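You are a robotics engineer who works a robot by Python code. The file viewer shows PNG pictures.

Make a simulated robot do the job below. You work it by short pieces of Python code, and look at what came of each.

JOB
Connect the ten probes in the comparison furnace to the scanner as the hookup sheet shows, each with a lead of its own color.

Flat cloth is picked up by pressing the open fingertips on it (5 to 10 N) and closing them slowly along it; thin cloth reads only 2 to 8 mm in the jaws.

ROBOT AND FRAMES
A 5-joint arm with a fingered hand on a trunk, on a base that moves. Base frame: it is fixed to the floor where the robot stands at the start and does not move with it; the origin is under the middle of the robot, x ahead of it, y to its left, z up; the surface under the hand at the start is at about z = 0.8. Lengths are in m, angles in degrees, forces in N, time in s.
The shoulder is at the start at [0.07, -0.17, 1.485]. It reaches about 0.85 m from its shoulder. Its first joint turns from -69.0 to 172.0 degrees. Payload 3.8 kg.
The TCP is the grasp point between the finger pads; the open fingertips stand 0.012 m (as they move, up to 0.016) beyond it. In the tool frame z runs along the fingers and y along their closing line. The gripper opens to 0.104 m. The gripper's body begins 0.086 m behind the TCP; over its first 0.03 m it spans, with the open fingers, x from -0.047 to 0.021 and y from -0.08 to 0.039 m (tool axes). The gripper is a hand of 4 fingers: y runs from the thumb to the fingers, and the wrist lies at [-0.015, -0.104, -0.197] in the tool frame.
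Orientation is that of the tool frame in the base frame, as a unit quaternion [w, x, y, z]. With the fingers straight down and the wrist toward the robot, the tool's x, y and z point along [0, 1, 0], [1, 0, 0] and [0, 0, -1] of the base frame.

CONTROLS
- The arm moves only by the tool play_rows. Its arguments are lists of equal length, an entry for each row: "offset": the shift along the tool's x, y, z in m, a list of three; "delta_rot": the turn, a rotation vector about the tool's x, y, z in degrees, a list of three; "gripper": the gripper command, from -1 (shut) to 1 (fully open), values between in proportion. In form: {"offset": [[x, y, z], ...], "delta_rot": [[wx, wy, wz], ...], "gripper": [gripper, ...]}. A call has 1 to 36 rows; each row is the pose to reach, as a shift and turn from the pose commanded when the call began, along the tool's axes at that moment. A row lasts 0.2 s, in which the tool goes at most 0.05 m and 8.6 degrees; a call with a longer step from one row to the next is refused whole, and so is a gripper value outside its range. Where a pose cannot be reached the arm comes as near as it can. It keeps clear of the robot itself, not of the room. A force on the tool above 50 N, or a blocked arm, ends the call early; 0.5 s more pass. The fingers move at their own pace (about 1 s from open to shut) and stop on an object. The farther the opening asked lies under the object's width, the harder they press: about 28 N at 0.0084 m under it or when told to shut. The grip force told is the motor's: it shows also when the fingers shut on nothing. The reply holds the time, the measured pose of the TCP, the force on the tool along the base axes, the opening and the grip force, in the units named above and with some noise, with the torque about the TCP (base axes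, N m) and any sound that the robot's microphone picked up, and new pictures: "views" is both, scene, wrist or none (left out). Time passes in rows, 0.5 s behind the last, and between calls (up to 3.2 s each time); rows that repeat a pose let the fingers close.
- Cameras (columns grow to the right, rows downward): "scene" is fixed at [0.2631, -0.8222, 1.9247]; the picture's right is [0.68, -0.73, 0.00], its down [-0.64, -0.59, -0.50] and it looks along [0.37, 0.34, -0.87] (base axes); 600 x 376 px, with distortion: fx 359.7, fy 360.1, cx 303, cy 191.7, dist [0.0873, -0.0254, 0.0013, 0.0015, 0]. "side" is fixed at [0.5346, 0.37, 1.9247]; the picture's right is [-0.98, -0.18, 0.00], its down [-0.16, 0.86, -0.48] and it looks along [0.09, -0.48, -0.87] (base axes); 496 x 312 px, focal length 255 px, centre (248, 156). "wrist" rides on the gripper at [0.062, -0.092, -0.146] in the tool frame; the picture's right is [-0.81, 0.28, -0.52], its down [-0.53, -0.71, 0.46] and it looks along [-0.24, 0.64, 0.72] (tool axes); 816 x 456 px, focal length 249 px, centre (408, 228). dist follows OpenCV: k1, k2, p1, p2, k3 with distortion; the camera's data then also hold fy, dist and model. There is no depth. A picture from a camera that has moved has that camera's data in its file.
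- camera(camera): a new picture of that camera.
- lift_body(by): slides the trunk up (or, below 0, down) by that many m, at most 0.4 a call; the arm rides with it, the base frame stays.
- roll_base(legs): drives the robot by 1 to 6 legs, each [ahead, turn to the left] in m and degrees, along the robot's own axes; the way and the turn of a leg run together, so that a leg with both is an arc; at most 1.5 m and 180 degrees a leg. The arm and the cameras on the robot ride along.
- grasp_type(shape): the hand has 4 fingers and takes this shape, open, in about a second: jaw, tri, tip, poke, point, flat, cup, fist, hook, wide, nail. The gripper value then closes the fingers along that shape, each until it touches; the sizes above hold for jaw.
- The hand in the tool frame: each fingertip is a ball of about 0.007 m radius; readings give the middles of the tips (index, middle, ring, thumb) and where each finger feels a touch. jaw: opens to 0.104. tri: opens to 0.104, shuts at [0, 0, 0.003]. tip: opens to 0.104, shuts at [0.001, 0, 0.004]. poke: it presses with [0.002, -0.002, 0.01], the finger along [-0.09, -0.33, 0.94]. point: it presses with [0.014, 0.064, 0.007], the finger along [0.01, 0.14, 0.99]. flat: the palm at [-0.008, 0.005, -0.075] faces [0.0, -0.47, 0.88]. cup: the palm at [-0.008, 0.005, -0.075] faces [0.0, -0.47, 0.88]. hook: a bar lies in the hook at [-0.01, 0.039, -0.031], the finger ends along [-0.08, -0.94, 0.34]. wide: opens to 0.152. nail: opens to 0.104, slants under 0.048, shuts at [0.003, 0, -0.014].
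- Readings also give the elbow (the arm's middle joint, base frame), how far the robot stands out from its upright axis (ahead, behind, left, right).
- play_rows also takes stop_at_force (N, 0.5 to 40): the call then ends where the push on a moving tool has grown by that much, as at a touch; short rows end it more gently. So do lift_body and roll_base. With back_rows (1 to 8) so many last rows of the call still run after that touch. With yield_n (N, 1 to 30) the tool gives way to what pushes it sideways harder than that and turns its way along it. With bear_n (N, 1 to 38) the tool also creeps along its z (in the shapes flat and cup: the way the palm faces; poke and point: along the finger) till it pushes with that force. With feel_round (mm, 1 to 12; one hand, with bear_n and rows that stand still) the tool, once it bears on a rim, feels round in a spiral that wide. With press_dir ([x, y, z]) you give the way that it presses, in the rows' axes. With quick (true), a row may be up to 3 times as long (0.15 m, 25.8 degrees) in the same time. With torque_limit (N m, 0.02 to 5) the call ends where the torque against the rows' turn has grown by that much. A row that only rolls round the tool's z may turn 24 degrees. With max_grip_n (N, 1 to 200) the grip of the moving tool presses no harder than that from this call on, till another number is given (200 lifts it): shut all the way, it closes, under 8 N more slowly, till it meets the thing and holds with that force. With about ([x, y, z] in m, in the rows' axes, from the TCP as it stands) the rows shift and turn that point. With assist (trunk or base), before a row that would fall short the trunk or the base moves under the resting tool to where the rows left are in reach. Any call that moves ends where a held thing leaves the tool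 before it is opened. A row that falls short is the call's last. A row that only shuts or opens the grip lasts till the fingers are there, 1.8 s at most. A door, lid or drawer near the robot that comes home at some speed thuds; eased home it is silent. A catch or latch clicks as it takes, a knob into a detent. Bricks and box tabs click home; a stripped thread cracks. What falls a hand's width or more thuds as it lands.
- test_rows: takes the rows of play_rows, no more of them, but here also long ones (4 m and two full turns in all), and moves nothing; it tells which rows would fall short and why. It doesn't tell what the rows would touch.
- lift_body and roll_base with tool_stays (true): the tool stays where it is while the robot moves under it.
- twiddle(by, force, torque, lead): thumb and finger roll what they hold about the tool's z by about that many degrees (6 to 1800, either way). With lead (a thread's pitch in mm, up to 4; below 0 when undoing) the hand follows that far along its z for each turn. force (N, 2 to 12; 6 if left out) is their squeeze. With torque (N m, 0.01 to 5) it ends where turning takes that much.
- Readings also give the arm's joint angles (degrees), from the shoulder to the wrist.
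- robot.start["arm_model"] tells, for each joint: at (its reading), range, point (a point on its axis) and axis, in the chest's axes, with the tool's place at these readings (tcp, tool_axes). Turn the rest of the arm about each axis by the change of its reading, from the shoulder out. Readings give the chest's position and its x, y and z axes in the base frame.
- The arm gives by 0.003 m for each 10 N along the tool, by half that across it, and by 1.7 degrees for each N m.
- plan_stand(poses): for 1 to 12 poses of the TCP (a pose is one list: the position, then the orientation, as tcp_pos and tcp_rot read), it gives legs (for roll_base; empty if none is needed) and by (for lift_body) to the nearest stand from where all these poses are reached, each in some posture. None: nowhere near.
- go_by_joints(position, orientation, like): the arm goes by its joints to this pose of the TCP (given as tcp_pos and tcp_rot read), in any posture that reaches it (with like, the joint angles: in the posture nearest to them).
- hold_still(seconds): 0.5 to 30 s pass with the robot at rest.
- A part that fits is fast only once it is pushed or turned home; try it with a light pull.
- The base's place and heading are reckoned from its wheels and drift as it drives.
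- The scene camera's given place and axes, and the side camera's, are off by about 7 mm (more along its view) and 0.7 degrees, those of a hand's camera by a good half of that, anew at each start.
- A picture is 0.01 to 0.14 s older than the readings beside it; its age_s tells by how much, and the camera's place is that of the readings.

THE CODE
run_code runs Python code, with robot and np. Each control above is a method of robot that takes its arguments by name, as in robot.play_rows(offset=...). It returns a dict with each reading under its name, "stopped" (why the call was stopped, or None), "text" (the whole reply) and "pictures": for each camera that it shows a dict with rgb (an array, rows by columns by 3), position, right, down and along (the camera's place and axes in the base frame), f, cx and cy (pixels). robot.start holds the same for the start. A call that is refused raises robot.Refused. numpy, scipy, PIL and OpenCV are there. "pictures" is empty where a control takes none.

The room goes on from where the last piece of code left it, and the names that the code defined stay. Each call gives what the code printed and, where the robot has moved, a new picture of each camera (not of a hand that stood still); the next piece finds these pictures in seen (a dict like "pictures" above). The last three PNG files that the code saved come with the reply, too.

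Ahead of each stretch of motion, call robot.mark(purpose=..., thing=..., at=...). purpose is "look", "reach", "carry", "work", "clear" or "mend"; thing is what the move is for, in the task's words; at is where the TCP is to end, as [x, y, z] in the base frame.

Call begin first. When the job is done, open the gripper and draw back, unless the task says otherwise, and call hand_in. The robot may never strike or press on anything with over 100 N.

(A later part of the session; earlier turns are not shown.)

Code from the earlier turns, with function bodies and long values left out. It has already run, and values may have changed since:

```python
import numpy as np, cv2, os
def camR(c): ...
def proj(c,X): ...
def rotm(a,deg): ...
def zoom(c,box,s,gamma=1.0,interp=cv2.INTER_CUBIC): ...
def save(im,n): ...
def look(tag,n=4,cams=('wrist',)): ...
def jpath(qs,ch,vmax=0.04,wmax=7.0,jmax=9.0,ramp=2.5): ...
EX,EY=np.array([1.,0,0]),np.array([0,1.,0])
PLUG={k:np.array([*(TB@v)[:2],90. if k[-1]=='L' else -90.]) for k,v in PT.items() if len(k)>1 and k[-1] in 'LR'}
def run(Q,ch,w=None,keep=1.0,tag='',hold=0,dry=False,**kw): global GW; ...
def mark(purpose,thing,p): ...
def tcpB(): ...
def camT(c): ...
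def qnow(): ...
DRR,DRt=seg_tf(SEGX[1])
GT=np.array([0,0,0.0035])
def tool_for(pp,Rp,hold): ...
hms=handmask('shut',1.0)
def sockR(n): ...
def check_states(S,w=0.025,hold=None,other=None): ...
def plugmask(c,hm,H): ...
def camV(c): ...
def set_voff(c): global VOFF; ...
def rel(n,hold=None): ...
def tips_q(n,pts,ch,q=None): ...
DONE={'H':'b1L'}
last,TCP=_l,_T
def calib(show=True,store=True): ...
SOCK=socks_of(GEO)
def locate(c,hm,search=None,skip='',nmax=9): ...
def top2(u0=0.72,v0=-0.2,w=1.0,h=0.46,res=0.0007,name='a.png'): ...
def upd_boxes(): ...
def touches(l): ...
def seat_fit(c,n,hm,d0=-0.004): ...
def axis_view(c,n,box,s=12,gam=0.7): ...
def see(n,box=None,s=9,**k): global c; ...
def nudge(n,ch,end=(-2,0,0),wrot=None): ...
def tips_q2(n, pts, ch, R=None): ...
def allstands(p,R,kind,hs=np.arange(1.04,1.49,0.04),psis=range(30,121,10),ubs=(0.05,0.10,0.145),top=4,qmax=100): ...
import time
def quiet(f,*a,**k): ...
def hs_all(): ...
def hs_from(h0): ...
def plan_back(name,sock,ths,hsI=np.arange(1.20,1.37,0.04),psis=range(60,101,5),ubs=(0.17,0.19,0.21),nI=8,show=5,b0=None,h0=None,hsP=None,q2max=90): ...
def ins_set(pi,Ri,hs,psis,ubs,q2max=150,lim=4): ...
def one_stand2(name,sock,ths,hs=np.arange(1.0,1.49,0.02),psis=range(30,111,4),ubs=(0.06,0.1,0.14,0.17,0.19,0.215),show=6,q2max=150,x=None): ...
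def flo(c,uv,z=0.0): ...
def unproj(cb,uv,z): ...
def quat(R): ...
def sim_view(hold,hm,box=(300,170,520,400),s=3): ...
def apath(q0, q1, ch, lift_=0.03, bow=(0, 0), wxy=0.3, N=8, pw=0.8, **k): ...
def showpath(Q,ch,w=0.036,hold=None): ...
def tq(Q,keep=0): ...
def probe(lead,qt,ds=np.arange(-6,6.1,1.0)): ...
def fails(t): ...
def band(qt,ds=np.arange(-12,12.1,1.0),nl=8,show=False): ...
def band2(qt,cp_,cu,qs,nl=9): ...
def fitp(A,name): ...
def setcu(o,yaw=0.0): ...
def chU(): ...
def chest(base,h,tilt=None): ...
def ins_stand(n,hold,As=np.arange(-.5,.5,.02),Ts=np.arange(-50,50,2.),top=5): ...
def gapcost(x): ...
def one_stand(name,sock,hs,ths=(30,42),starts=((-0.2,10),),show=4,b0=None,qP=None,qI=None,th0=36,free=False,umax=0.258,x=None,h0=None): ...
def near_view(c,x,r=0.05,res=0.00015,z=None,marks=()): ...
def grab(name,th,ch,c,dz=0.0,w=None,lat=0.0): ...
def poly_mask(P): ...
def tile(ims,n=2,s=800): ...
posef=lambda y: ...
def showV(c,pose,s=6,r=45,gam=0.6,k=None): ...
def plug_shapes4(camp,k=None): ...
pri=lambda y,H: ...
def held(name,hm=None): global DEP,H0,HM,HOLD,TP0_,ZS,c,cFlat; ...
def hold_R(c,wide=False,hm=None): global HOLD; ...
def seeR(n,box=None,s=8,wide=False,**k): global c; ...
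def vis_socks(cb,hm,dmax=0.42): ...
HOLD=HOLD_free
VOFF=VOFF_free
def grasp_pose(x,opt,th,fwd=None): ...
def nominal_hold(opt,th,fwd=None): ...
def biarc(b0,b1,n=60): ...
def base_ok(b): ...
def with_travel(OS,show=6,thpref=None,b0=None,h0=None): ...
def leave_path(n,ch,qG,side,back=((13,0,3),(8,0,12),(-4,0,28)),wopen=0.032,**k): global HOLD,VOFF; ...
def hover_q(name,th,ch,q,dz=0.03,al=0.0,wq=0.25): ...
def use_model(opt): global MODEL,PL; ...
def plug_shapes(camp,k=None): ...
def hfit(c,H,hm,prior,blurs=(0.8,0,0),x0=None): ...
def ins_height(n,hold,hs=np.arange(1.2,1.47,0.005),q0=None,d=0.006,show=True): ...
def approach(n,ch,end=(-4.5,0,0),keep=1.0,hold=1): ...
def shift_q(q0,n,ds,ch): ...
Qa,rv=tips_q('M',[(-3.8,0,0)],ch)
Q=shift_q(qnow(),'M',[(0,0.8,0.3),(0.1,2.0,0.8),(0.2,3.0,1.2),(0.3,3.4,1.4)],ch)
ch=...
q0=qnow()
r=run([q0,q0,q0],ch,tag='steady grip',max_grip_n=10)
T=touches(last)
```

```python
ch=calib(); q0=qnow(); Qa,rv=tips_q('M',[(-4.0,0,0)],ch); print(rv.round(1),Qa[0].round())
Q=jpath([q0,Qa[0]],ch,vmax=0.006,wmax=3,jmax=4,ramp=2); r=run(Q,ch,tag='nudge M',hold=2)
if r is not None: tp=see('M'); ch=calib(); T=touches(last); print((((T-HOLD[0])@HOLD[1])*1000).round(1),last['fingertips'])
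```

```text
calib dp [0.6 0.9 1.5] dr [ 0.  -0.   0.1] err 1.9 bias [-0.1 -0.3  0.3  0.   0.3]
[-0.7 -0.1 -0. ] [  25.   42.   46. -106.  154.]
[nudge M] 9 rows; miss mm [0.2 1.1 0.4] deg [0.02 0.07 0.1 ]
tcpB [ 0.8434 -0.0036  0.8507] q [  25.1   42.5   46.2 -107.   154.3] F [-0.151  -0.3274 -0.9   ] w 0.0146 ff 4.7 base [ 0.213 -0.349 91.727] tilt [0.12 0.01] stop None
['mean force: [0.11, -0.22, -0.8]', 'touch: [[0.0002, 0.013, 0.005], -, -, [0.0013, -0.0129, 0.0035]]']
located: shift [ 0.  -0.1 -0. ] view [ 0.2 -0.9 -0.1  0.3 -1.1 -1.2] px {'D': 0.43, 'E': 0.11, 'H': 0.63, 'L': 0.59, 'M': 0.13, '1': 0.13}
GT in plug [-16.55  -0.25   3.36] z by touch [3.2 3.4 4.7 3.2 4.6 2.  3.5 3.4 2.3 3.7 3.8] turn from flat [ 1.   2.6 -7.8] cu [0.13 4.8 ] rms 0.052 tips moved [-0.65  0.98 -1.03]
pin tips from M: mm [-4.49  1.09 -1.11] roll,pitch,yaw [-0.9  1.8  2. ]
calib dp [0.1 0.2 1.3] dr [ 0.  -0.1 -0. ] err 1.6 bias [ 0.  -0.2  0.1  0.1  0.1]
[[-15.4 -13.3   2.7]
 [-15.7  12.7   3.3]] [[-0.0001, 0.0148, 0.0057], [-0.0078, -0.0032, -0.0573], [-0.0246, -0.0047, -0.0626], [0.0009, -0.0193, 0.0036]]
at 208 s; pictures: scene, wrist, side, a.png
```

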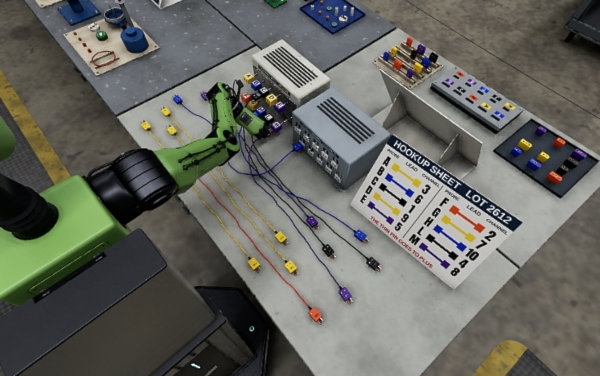

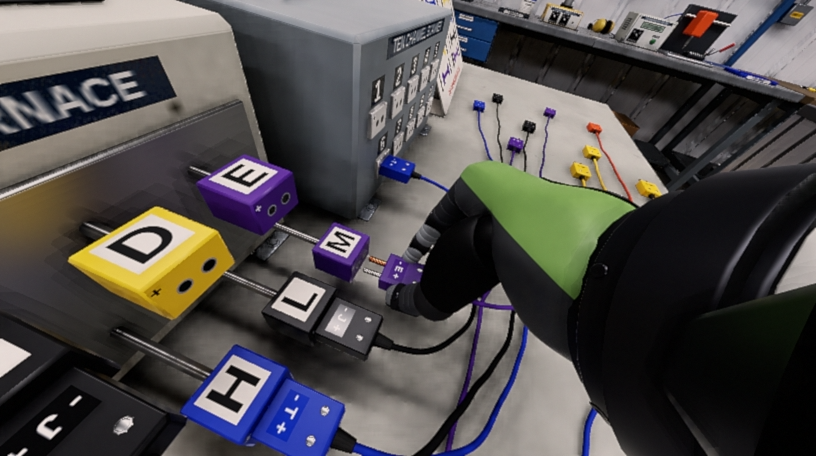

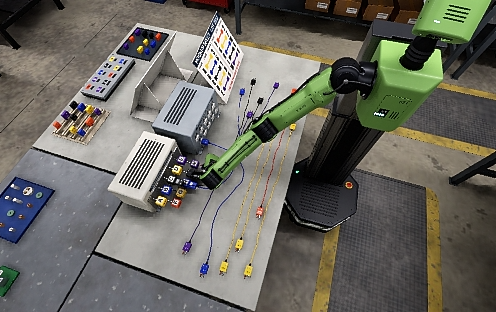

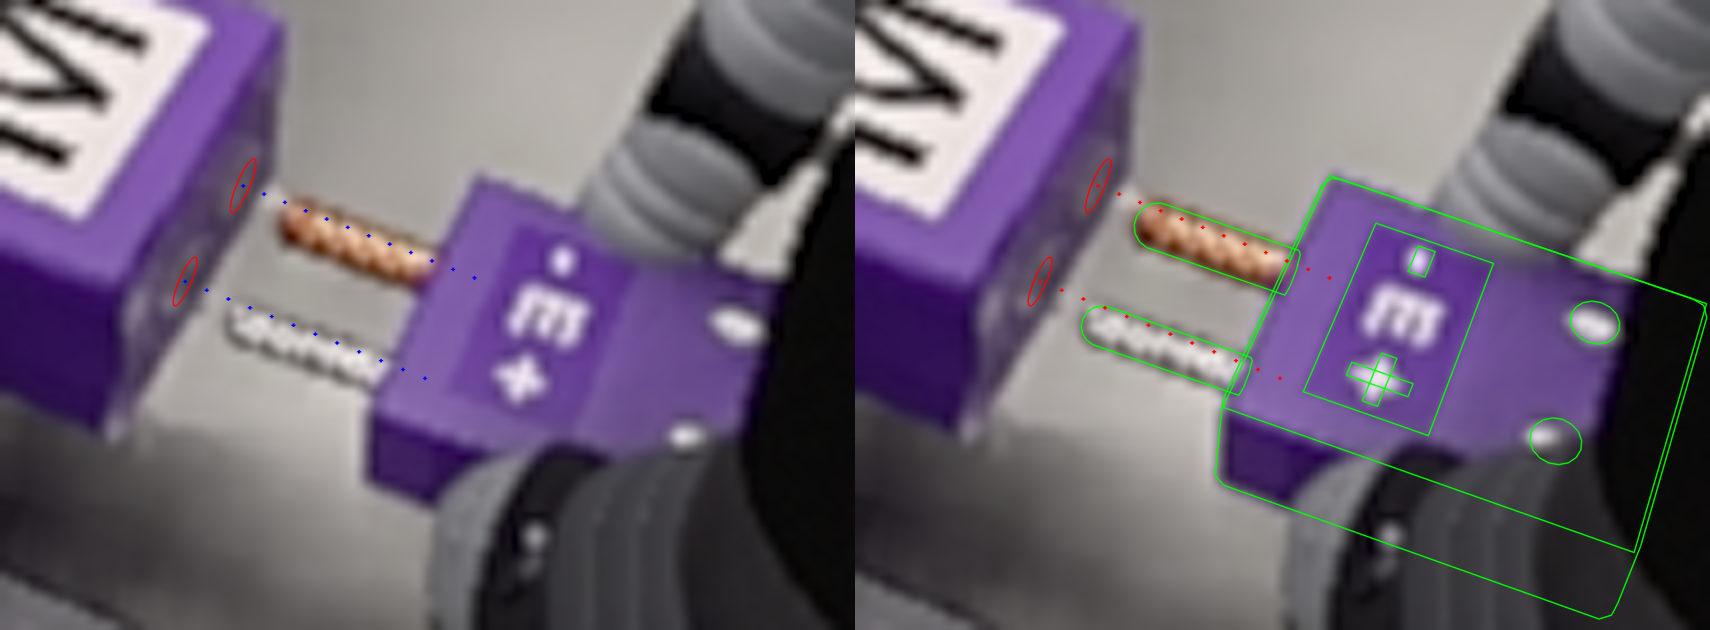

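```python
mark('work','purple lead plug into probe M',tool_for(SOCK['M'],sockR('M'),HOLD)[0])
d=np.array([0,-1.2,0.85]); Q=shift_q(qnow(),'M',[d*0.6+[0.3,0,0],d+[0.8,0,0],d+[1.5,0,0],d+[2.5,0,0],d+[4,0,0],d+[5.5,0,0],d+[7,0,0]],ch); r=run(Q,ch,tag='enter M'); tp=see('M')
```

```text
[enter M] 7 rows; miss mm [-0.1 -1.   1.2] deg [-0.11 -0.   -0.08]
tcpB [ 0.8503 -0.0059  0.8528] q [  25.7   43.1   44.8 -106.1  153.5] F [-0.4881  0.5308 -0.5   ] w 0.0146 ff 4.3 base [ 0.213 -0.349 91.712] tilt [0.12 0.01] stop None
['touch: [[-0.0001, 0.0114, 0.0054], -, -, [0.0008, -0.0131, 0.0036]]']
located: shift [ 0.  0. -0.] view [ 0.1 -0.  -0.2 -0.1 -0.5 -0.2] px {'D': 0.2, 'E': 0.19, 'L': 0.63, 'M': 0.15, '1': 0.12}
GT in plug [-16.13  -0.46   3.32] z by touch [3.2 3.4 4.7 3.2 4.6 2.  3.5 3.4 2.3 3.7 3.8 2.8] turn from flat [ 1.6  2.2 -6.6] cu [0.13 4.8 ] rms 0.063 tips moved [-0.43  0.91  0.21]
pin tips from M: mm [1.83 0.58 1.12] roll,pitch,yaw [-0.1  1.6  3.2]
at 210 s; pictures: scene, wrist, side, a.png
```

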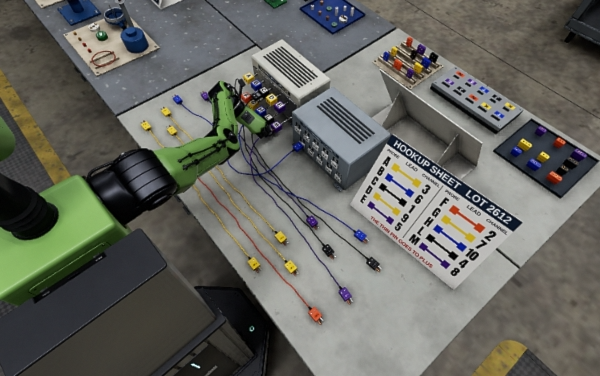

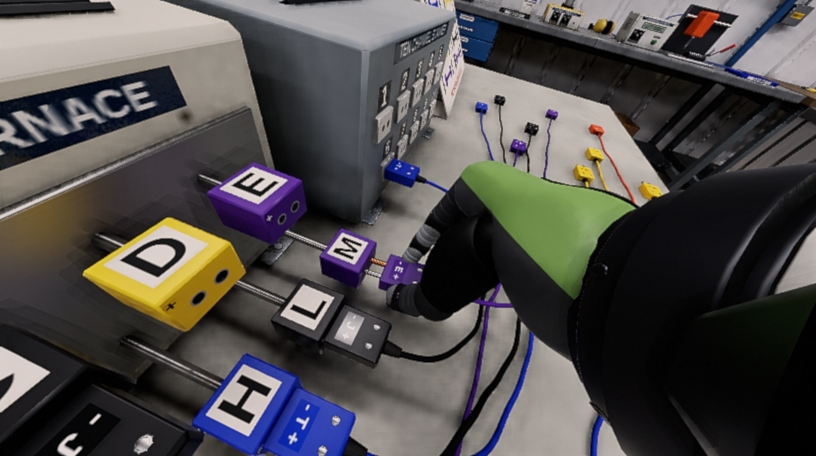

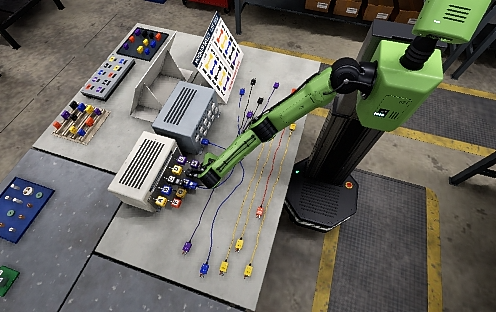

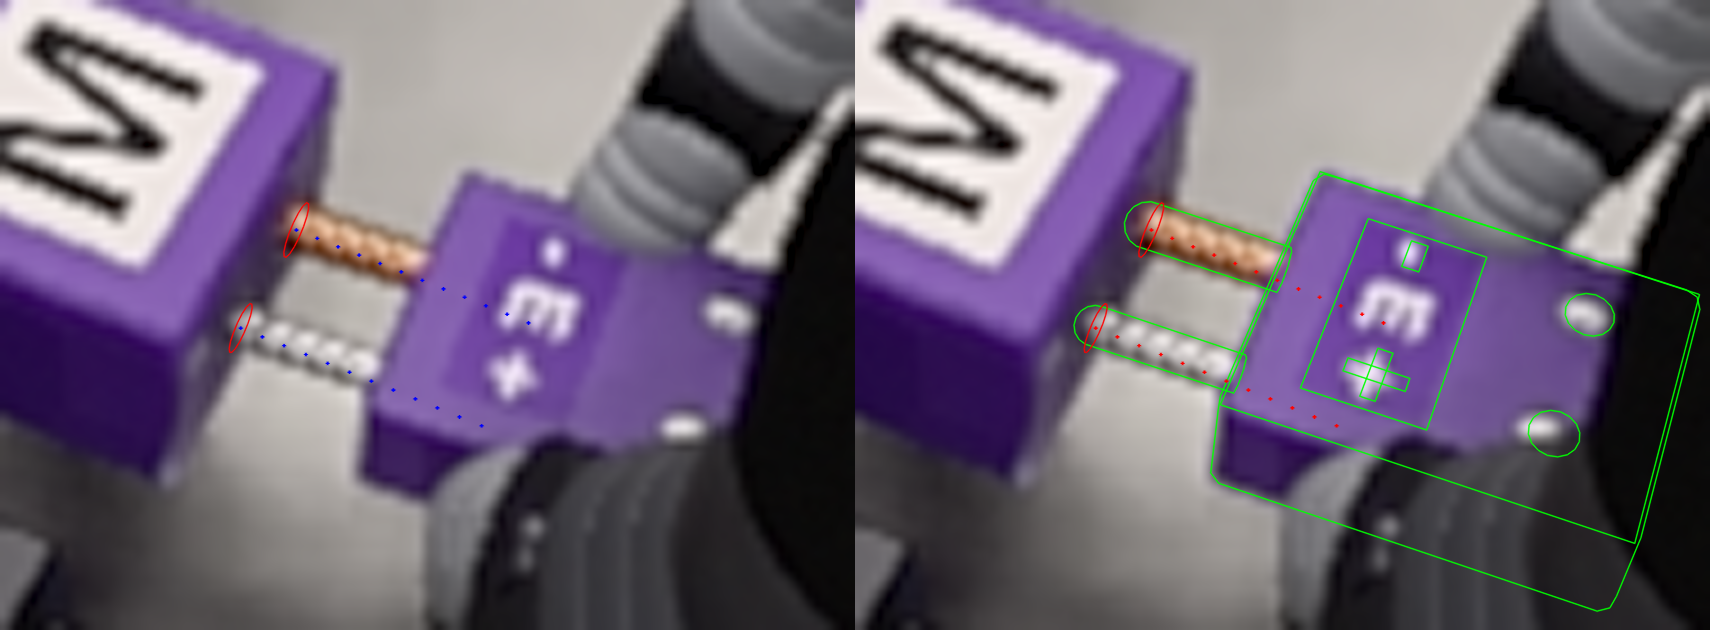

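```python
QL=Q[-1]; Q=shift_q(QL,'M',[(1.5,0.6,-0.5),(3.5,1.1,-1.0),(5.8,1.3,-1.2),(8,1.5,-1.2)],ch); r=run(Q,ch,tag='enter M'); tp=see('M'); T=touches(last); print((((T-HOLD[0])@HOLD[1])*1000).round(1),last['fingertips'])
```

```text
[enter M] 4 rows; miss mm [-1.  -1.5  1.6] deg [-0.04  0.06 -0.36]
tcpB [ 0.8574 -0.005   0.852 ] q [  27.2   43.4   42.1 -103.9  153.2] F [-4.0409 -1.3419  0.3   ] w 0.0146 ff 9.8 base [ 0.213 -0.349 91.708] tilt [ 0.09 -0.01] stop None
['touch: [[0.0002, 0.0125, 0.0047], -, -, [0.0003, -0.0121, 0.003]]']
located: shift [-0.   0.1 -0. ] view [-0.1  0.8 -0.1 -0.6  0.3 -0.2] px {'D': 0.16, 'E': 0.21, 'L': 0.77, '1': 0.14}
GT in plug [-15.64   0.27   3.31] z by touch [3.2 3.4 4.7 3.2 4.6 2.  3.5 3.4 2.3 3.7 3.8 2.8 3.2] turn from flat [ 0.5  1.5 -7.6] cu [-6.17  1.2 ] rms 0.071 tips moved [-0.45 -1.32  0.45]
pin tips from M: mm [7.96 0.79 0.87] roll,pitch,yaw [-0.2  0.9  2. ]
[[-14.7 -12.2   2.8]
 [-15.8  12.4   3.4]] [[-0.0001, 0.0148, 0.0057], [-0.0074, -0.0026, -0.0576], [-0.0248, -0.0038, -0.0652], [0.0015, -0.0181, 0.0029]]
at 211 s; pictures: scene, wrist, side, a.png
```

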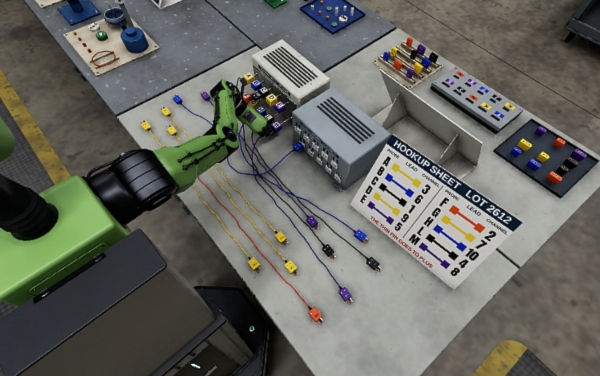

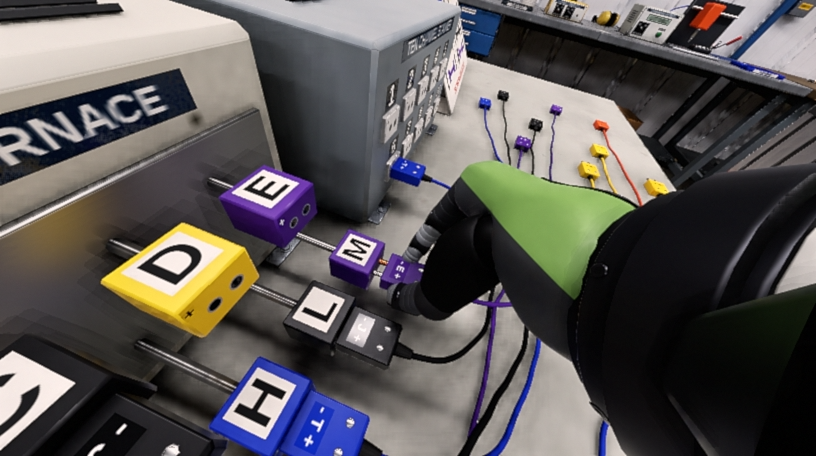

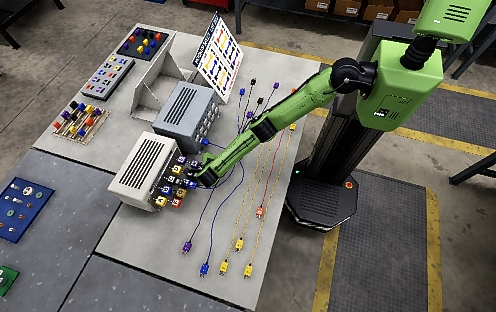

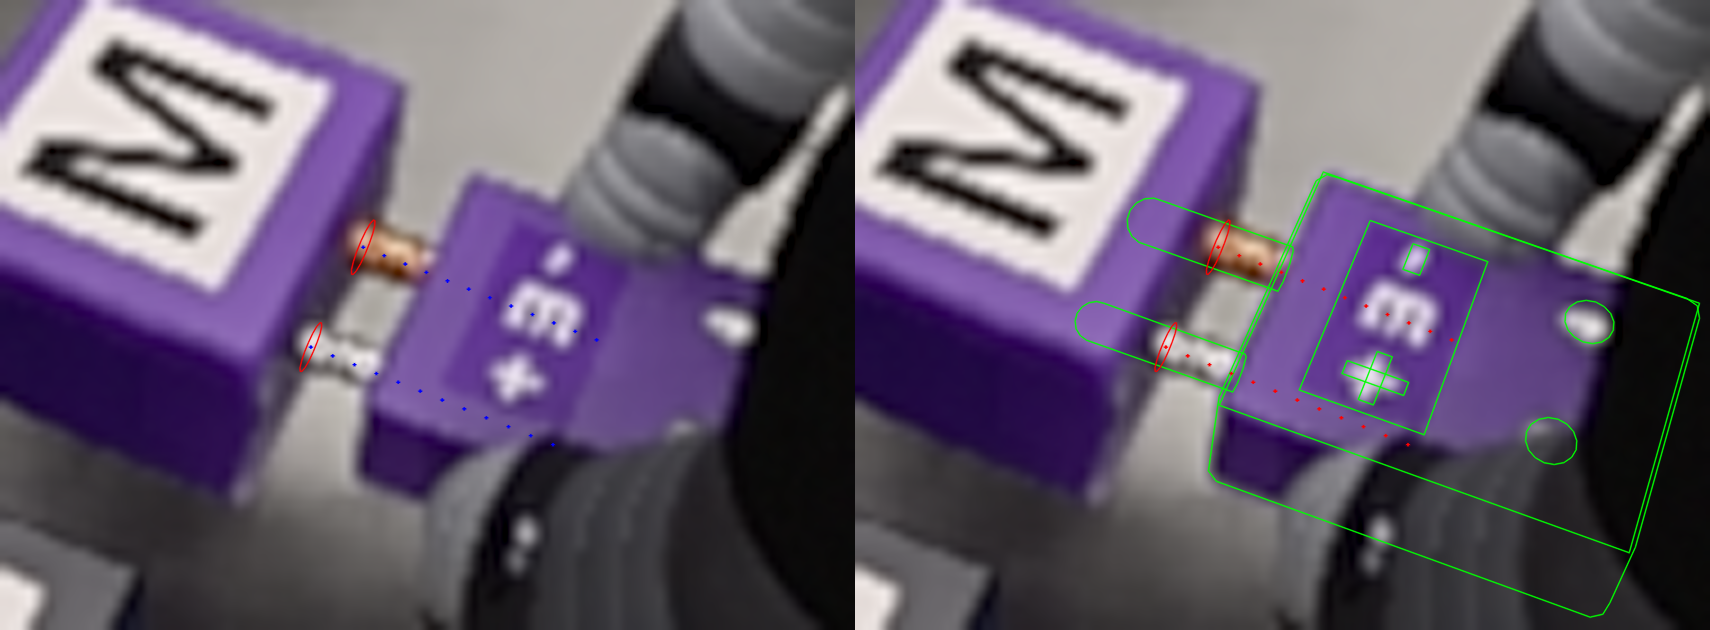

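```python
mark('mend','purple lead plug in probe M',tcpB()[0]+[0,0,-0.004])
QL=Q[-1]; Q=shift_q(QL,'M',[(-1.5,0,0),(-1.5,0,0),(-1.6,0.5,-2.5),(-1.6,0.9,-4.3),(-1.6,0.9,-4.3)],ch); print(check_states([(Q[-1],ch)],0.029,None))
r=run(Q,ch,w=[0,0.029,0.029,0.029,0],tag='regrip M',max_grip_n=200)
c=look('regrip M',8); locate(c,plugmask(c,hms,HOLD)); pose=seat_fit(c,'M',hms,d0=-0.0065); H0=HOLD=(lambda cb,ct:(ct['position']+camR(ct).T@camR(cb)@(pose[0]-cb['position']),camR(ct).T@camR(cb)@pose[1]))(camV(c),camT(c)); set_voff(c); rel('M')
T=touches(last); print('GT',(HOLD[1].T@(GT-HOLD[0])*1000).round(1),(((T-HOLD[0])@HOLD[1])*1000).round(1),last['fingertips']); u=proj(camT(c),HOLD[0]).astype(int); save(axis_view(c,'M',(u[0]-45,u[1]-35,u[0]+50,u[1]+35),9),'a.png')
```

```text
gear 0.002 plug L bench 0.035 arm 0.18
[regrip M] 5 rows; miss mm [ 0.6 -1.4  0.9] deg [-0.06  0.09 -0.04]
tcpB [ 0.8574 -0.0041  0.847 ] q [  27.2   43.1   41.4 -102.8  153.3] F [ 0.7416 -1.5033 -0.1   ] w 0.0194 ff 28.3 base [ 0.213 -0.349 91.705] tilt [ 0.12 -0.  ] stop None
['touch: [[0.001, 0.0156, 0.0035], -, -, [0.0003, -0.0111, 0.0029]]']
located: shift [-0.  0. -0.] view [-0.3  0.5 -0.8 -0.  -0.3 -1.2] px {'D': 0.23, 'E': 0.21, 'L': 0.7, 'M': 0.23, '1': 0.25}
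plug face from M mm [-6.34 -0.28  0.23] deg [0.8 1.3 1.5] rms 0.054
pin tips from M: mm [ 8.15  0.09 -0.11] roll,pitch,yaw [0.8 1.4 1.5]
GT [-15.8   1.4  -1.8] [[-14.3 -14.1  -0.5]
 [-16.2  12.5  -1.7]] [[0.001, 0.0181, 0.0039], [-0.0086, -0.0034, -0.0542], [-0.0245, -0.007, -0.0611], [0.0001, -0.0149, 0.0011]]
at 214 s; pictures: scene, wrist, side, a.png
```

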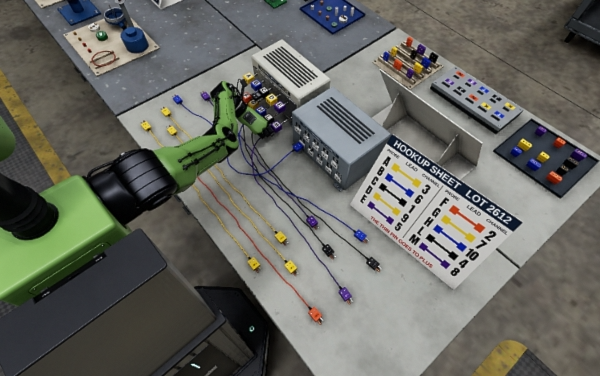

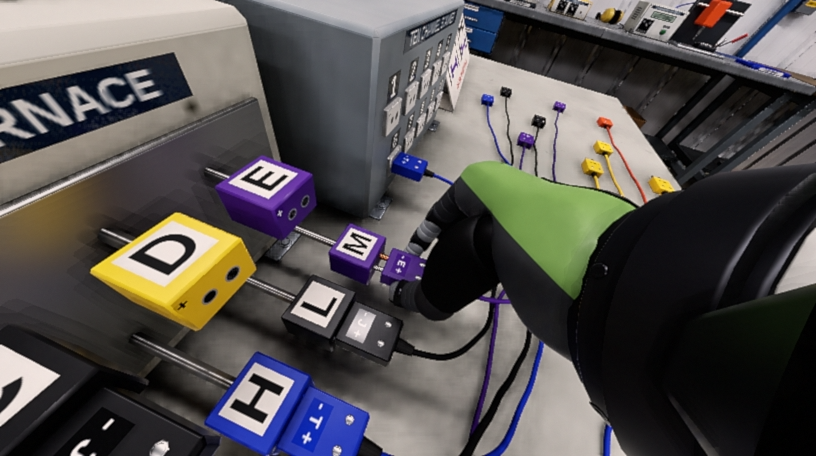

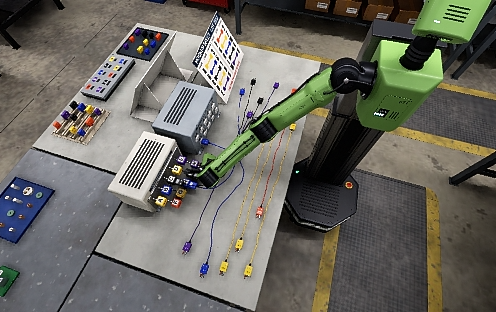

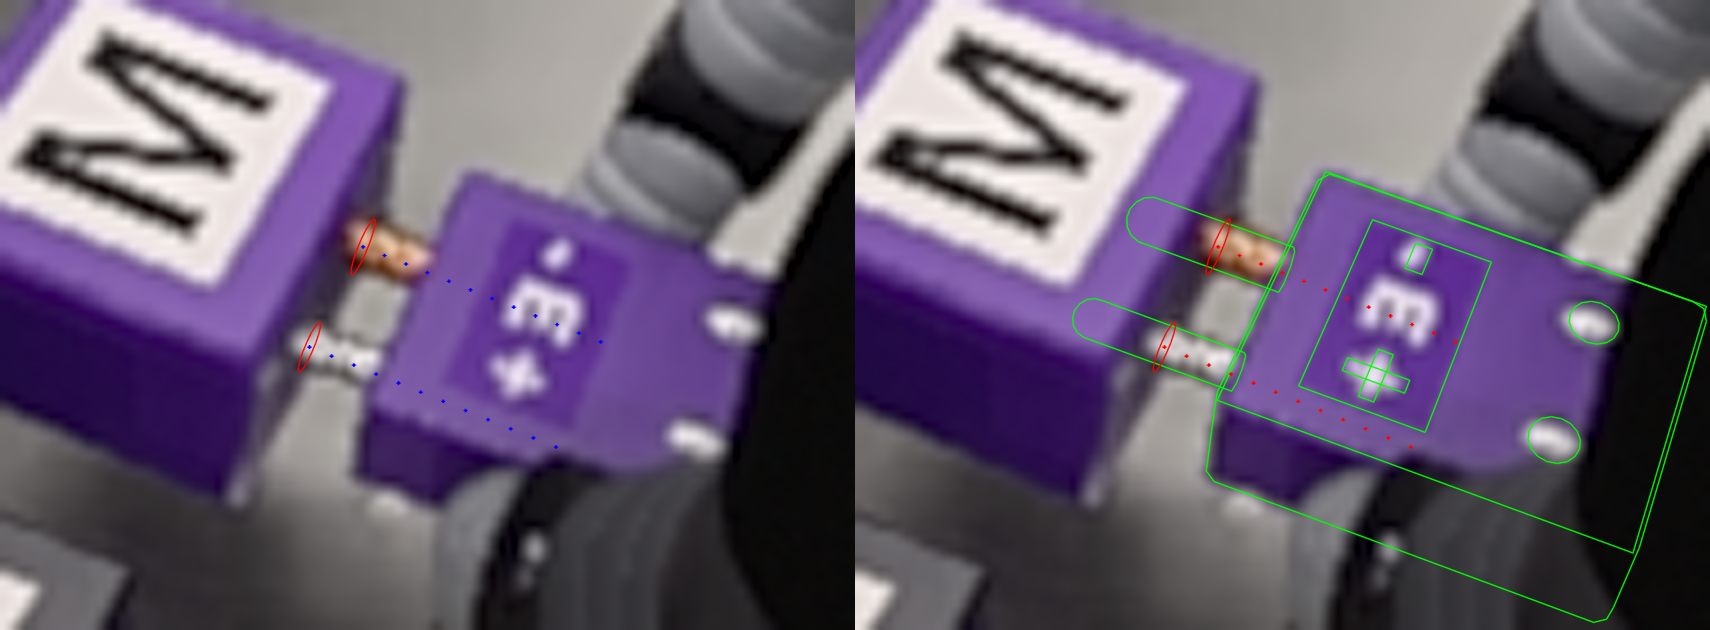

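```python
mark('work','purple lead plug into probe M',tool_for(SOCK['M'],sockR('M'),HOLD)[0]); HOLD_free=HOLD; VOFF_free=VOFF.copy()
QL=Q[-1]; Q=shift_q(QL,'M',[(2,0,-0.1),(5,0,-0.3),(8,0.2,-0.5),(11,0.4,-0.7),(13.2,0.6,-0.8),(14.8,0.7,-0.9)],ch); r=run(Q,ch,tag='home M'); print('torque',(DRR@last['ft_torque']).round(2),last['fingertips'])
c=look('home M',8); locate(c,plugmask(c,hms,HOLD)); pose=seat_fit(c,'M',hms,d0=-0.001); save(zoom(c,(330,220,450,320),8,0.7)[0],'a.png')
```

```text
[home M] 6 rows; miss mm [-5.8 -1.5  1.7] deg [-0.35  0.18 -0.41]
tcpB [ 0.8659 -0.0036  0.847 ] q [ 29.2  43.7  37.5 -99.6 152.5] F [-14.239   -3.4426  -0.5   ] w 0.0188 ff 28.0 base [ 0.213 -0.348 91.693] tilt [-0.01 -0.03] stop None
['touch: [[0.0, 0.0155, 0.0046], -, -, [-0.0025, -0.01, 0.0027]]', 'heard: snap']
torque [-0.04  0.04 -0.13] [[-0.0002, 0.0181, 0.0042], [-0.009, -0.002, -0.0593], [-0.0251, -0.0052, -0.0654], [-0.002, -0.0144, 0.0024]]
located: shift [0. 0. 0.] view [ 0.2  0.4 -0.3 -0.2  0.1  1.4] px {'D': 0.16, 'E': 0.22, 'L': 0.67}
plug face from M mm [ 0.51 -0.06  0.31] deg [0.7 1.8 2.5] rms 0.037
at 216 s; pictures: scene, wrist, side, a.png
```

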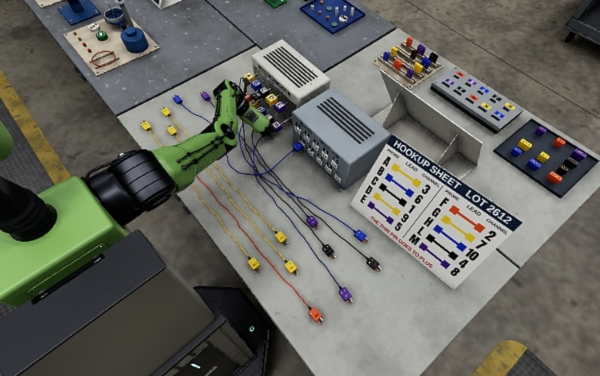

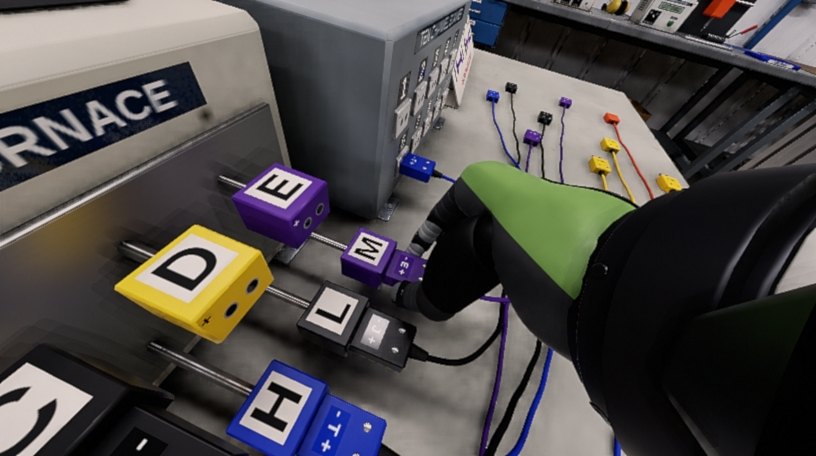

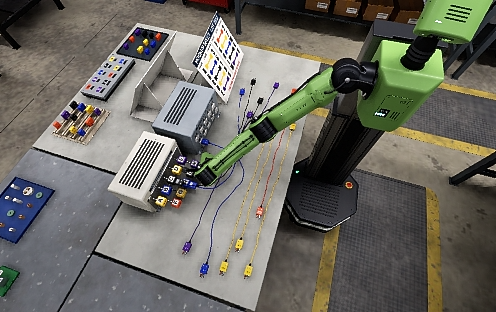

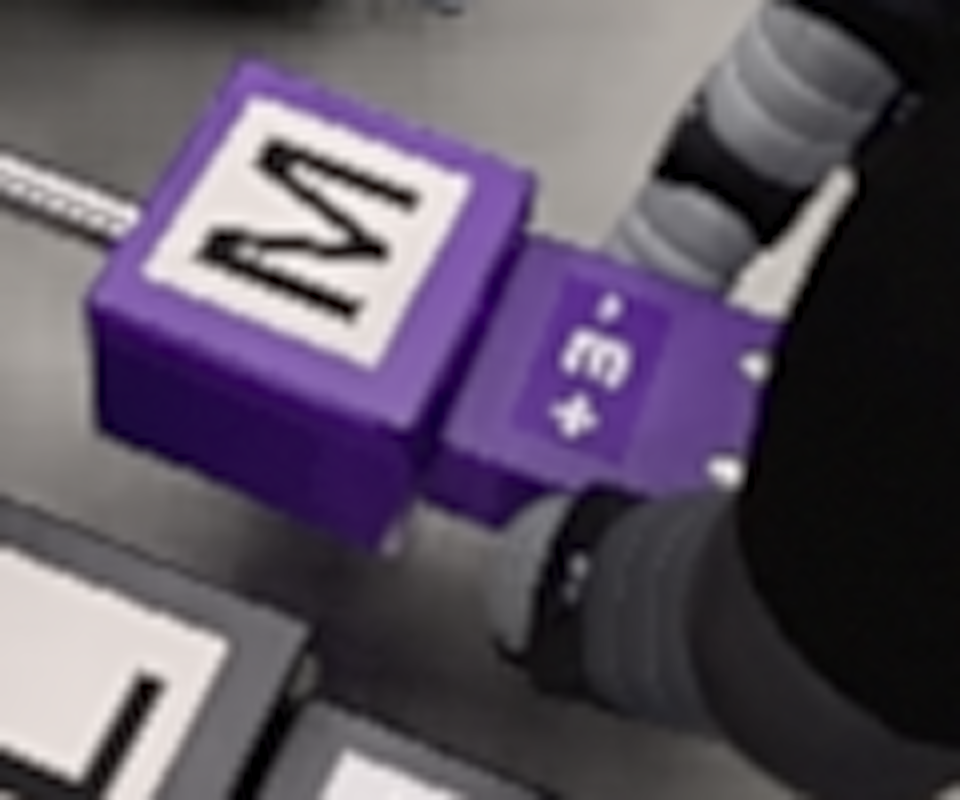

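```python
DONE['M']='p2L'; upd_boxes(); print(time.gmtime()[3:5]); use_model('R')
PLUG['y1R']=np.array([0.632,-0.371,-87.5]); PLUG['y2R']=np.array([0.596,-0.472,-88.2]); PLUG['p2R']=np.array([0.68,-0.645,-92.])
top2(v0=-0.3,w=1.0,res=0.0006); TILT=rotm(EX,0.38)
for nm,sk in(('y1R','7'),('p2R','8'),('y2R','9'),('b1R','10'),('k2R','1'),('oR','2'),('y3R','3'),('k1R','4'),('p1R','5')):
    print('=====',nm,sk); one_stand(nm,sk,[1.26,1.31,1.36,1.41,1.46],starts=((-0.6,98),),free=True,show=2)
```

```text
(7, 50)
===== y1R 7
one stand: total 6.6 tilt 35.0 res 0.0 legs [[-0.131, -9.0], [-0.048, 13.643]]
a 0.000 t 0.0 h 1.360 b [ 0.206 -0.527 96.347] q [ -30.   34.  104. -109.   90.] k [ 1.  -0.2  0.8] ax [ 0.2  0.9 -0.4] s 0.18 gap 3 qc 2.3 tot 2.3
a 0.000 t 0.0 h 1.360 b [ 0.206 -0.527 96.347] q [-35.  64.  63.  -5.  42.] k [ 0.9  1.3 -0.9] ax [-0.9  0.5 -0.1] s 0.14 gap 7 qc 2.0 tot 2.0
one stand: total 9.3 tilt 35.9 res 0.0 legs [[-0.218, 9.0], [-0.043, 5.832]]
a 0.000 t 0.0 h 1.410 b [  0.247  -0.607 106.537] q [ -21.   29.   87. -106.   92.] k [-0.8  0.2 -0.7] ax [-0.1 -0.9  0.5] s 0.16 gap 2 qc 0.8 tot 0.8
a 0.000 t 0.0 h 1.410 b [  0.247  -0.607 106.537] q [-24.  55.  49.  -5.  35.] k [ 0.8  1.  -0.4] ax [-0.8  0.6 -0. ] s 0.10 gap 7 qc 1.3 tot 1.3
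===== p2R 8
one stand: total 6.9 tilt 42.0 res 0.0 legs [[0.0, 10.0], [-0.219, 0.392], [0.0, -17.005]]
a 0.000 t 0.0 h 1.310 b [ 0.258 -0.562 85.091] q [ -60.   40.  120. -104.   99.] k [1.1 0.1 0.8] ax [ 0.1  0.8 -0.6] s 0.19 gap 3 qc 2.5 tot 2.5
a 0.000 t 0.0 h 1.310 b [ 0.258 -0.562 85.091] q [-29.  64.  90. -30.  28.] k [ 0.4  1.2 -0.2] ax [-0.8  0.6 -0.1] s 0.11 gap 3 qc 0.7 tot 0.7
one stand: total 8.4 tilt 36.3 res 0.0 legs [[-0.006, 6.0], [-0.279, 2.777]]
a 0.000 t 0.0 h 1.410 b [  0.257  -0.629 100.482] q [-53.  29.  98. -88. 106.] k [0.9 0.3 0.6] ax [-0.1  0.8 -0.6] s 0.17 gap 3 qc 0.3 tot 0.3
a 0.000 t 0.0 h 1.410 b [  0.257  -0.629 100.482] q [-23.  53.  59. -11.  30.] k [ 0.6  0.9 -0.2] ax [-0.8  0.6  0. ] s 0.11 gap 6 qc 1.0 tot 1.0
===== y2R 9
one stand: total 8.7 tilt 34.5 res 0.0 legs [[0.0, -10.0], [-0.263, 3.153], [0.0, 11.939]]
a 0.000 t 0.0 h 1.360 b [ 0.182 -0.609 96.796] q [ -34.   34.  107. -109.   93.] k [ 1.  -0.2  0.8] ax [ 0.1  0.9 -0.5] s 0.19 gap 3 qc 2.3 tot 2.3
a 0.000 t 0.0 h 1.360 b [ 0.182 -0.609 96.796] q [-35.  64.  56.   2.  43.] k [ 1.3  1.4 -1.1] ax [-0.8  0.6 -0.1] s 0.15 gap 8 qc 3.5 tot 3.5
one stand: total 11.2 tilt 35.8 res 0.0 legs [[-0.322, 3.0], [-0.045, 14.165]]
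a 0.000 t 0.0 h 1.410 b [  0.24   -0.714 108.869] q [ -21.   27.   89. -109.   95.] k [-0.8  0.1 -0.7] ax [-0.1 -0.9  0.5] s 0.16 gap 3 qc 1.9 tot 1.9
a 0.000 t 0.0 h 1.410 b [  0.24   -0.714 108.869] q [-24.  55.  44.  -1.  37.] k [ 0.9  1.  -0.5] ax [-0.8  0.6 -0. ] s 0.10 gap 8 qc 1.7 tot 1.7
===== b1R 10
one stand: total 5.8 tilt 40.2 res 0.0 legs [[0.0, 10.0], [-0.208, 1.602], [0.0, -29.76]]
a 0.000 t 0.0 h 1.310 b [ 0.258 -0.552 73.547] q [-29.  49. 101. -96.  68.] k [ 0.5 -0.7  1.1] ax [ 0.5  0.9 -0.2] s 0.17 gap 1 qc 0.7 tot 0.7
a 0.000 t 0.0 h 1.310 b [ 0.258 -0.552 73.547] q [-33.  65.  97. -25.  24.] k [ 0.6  1.6 -0.6] ax [-0.8  0.5 -0.1] s 0.13 gap 3 qc 1.4 tot 1.4
one stand: total 8.0 tilt 42.0 res 0.0 legs [[-0.31, 0.0], [0.172, -27.686]]
a 0.000 t 0.0 h 1.260 b [ 0.258 -0.492 64.019] q [ -29.   53.  111. -100.   61.] k [ 0.5 -0.9  1.1] ax [ 0.6  0.8 -0.1] s 0.18 gap 1 qc 0.8 tot 0.8
a 0.000 t 0.0 h 1.260 b [ 0.258 -0.492 64.019] q [-36.  74. 107. -27.  27.] k [-0.7 -2.4  1.3] ax [ 0.9 -0.3  0.4] s 0.14 gap 2 qc 2.7 tot 2.7
===== k2R 1
one stand: total 3.9 tilt 36.1 res 0.0 legs [[0.015, 18.0], [-0.181, -8.816]]
a 0.000 t 0.0 h 1.460 b [  0.258  -0.509 100.889] q [-43.  29.  80. -78. 101.] k [0.7 0.2 0.7] ax [-0.   0.8 -0.6] s 0.14 gap 3 qc 0.3 tot 0.3
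a 0.000 t 0.0 h 1.460 b [  0.258  -0.509 100.889] q [-26.  55.  61. -12.  33.] k [ 0.6  0.9 -0.2] ax [-0.8  0.6 -0. ] s 0.11 gap 6 qc 0.9 tot 0.9
one stand: total 4.5 tilt 36.0 res 0.0 legs [[0.0, 20.0], [-0.132, -3.371], [0.0, -14.278]]
a 0.000 t 0.0 h 1.410 b [ 0.258 -0.472 94.056] q [-51.  34.  95. -85. 101.] k [0.8 0.2 0.7] ax [-0.   0.8 -0.6] s 0.17 gap 3 qc 0.4 tot 0.4
a 0.000 t 0.0 h 1.410 b [ 0.258 -0.472 94.056] q [-34.  64.  78. -20.  40.] k [ 0.5  1.2 -0.5] ax [-0.9  0.5 -0.2] s 0.12 gap 5 qc 0.8 tot 0.8
===== oR 2
one stand: total 10.5 tilt 36.7 res 0.0 legs [[-0.3, 3.0], [-0.031, 26.506]]
a 0.000 t 0.0 h 1.410 b [  0.239  -0.678 121.211] q [-53.  16. 103. -97. 116.] k [-0.9 -0.6 -0.4] ax [ 0.3 -0.6  0.7] s 0.18 gap 5 qc 0.2 tot 0.2
a 0.000 t 0.0 h 1.410 b [  0.239  -0.678 121.211] q [-36.  63.  38.   1.  57.] k [ 1.1  1.4 -0.8] ax [-0.9  0.4 -0.3] s 0.10 gap 9 qc 2.3 tot 2.3
one stand: total 11.8 tilt 36.3 res 0.0 legs [[-0.316, 0.0], [-0.005, 22.656]]
a 0.000 t 0.0 h 1.360 b [  0.223  -0.669 114.36 ] q [ -58.   22.  115. -104.  114.] k [1.  0.6 0.5] ax [-0.3  0.7 -0.7] s 0.19 gap 5 qc 1.1 tot 1.1
a 0.000 t 0.0 h 1.360 b [  0.223  -0.669 114.36 ] q [-46.  74.  52.  -4.  68.] k [ 1.1  1.9 -1.4] ax [-0.9  0.2 -0.4] s 0.13 gap 9 qc 3.2 tot 3.2
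===== y3R 3
one stand: total 15.2 tilt 34.4 res 0.0 legs [[0.0, -10.0], [-0.263, -2.747], [0.0, 31.173]]
a 0.000 t 0.0 h 1.410 b [  0.169  -0.607 110.13 ] q [ -25.   26.   93. -109.   99.] k [-0.9  0.  -0.6] ax [-0.  -0.8  0.5] s 0.17 gap 3 qc 2.1 tot 2.1
a 0.000 t 0.0 h 1.410 b [  0.169  -0.607 110.13 ] q [-35.  63.  35.  13.  51.] k [ 2.1  1.5 -1.5] ax [-0.8  0.6  0. ] s 0.13 gap 10 qc 9.2 tot 9.2
one stand: total 20.1 tilt 36.0 res 0.0 legs [[-0.306, 0.0], [-0.016, 26.866]]
a 0.000 t 0.0 h 1.460 b [  0.226  -0.669 118.57 ] q [ -14.   22.   74. -104.  101.] k [-0.7  0.  -0.6] ax [ 0.  -0.8  0.6] s 0.14 gap 3 qc 0.3 tot 0.3
a 0.000 t 0.0 h 1.460 b [  0.226  -0.669 118.57 ] q [-23.  55.  23.  12.  43.] k [ 2.2  1.6 -1.6] ax [-0.7  0.7  0.1] s 0.09 gap 10 qc 11.8 tot 11.8
===== k1R 4
one stand: total 4.4 tilt 37.6 res 0.0 legs [[0.0, 10.0], [-0.221, 0.145], [0.0, -15.709]]
a 0.000 t 0.0 h 1.410 b [ 0.258 -0.565 86.141] q [-47.  41.  86. -75.  92.] k [0.6 0.1 0.9] ax [ 0.1  0.8 -0.5] s 0.15 gap 1 qc 0.5 tot 0.5
a 0.000 t 0.0 h 1.410 b [ 0.258 -0.565 86.141] q [-31.  61.  84. -22.  30.] k [ 0.5  1.2 -0.4] ax [-0.8  0.6 -0.1] s 0.13 gap 5 qc 0.9 tot 0.9
one stand: total 6.7 tilt 36.3 res 0.0 legs [[-0.387, 0.0], [0.265, -18.004]]
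a 0.000 t 0.0 h 1.360 b [ 0.258 -0.473 73.7  ] q [-58.  52.  98. -73.  95.] k [0.7 0.1 0.9] ax [ 0.   0.8 -0.5] s 0.14 gap 1 qc 1.1 tot 1.1
a 0.000 t 0.0 h 1.360 b [ 0.258 -0.473 73.7  ] q [-39.  73.  98. -23.  36.] k [ 0.6  2.1 -1.4] ax [-0.9  0.3 -0.3] s 0.14 gap 3 qc 2.1 tot 2.1
===== p1R 5
one stand: total 9.9 tilt 33.9 res 0.0 legs [[-0.284, -3.0], [-0.058, 11.259]]
a 0.000 t 0.0 h 1.410 b [ 0.218 -0.69  99.963] q [ -0.  37.  55. -88.  77.] k [-0.2  0.8 -1. ] ax [-0.5 -0.8  0.2] s 0.13 gap 2 qc 0.6 tot 0.6
a 0.000 t 0.0 h 1.410 b [ 0.218 -0.69  99.963] q [-37.  67.  64.  -7.  49.] k [ 0.9  1.5 -1. ] ax [-0.9  0.4 -0.2] s 0.14 gap 7 qc 1.8 tot 1.8
one stand: total 11.3 tilt 32.7 res 0.0 legs [[-0.303, -3.0], [-0.022, 14.633]]
a 0.000 t 0.0 h 1.460 b [  0.216  -0.673 103.338] q [  0.  35.  41. -75.  81.] k [-0.   0.8 -1.2] ax [-0.5 -0.8  0.2] s 0.11 gap 4 qc 0.9 tot 0.9
a 0.000 t 0.0 h 1.460 b [  0.216  -0.673 103.338] q [-31.  58.  49.   3.  41.] k [ 1.1  1.1 -0.8] ax [-0.8  0.6  0. ] s 0.13 gap 9 qc 2.5 tot 2.5
at 216 s; pictures: a.png
```

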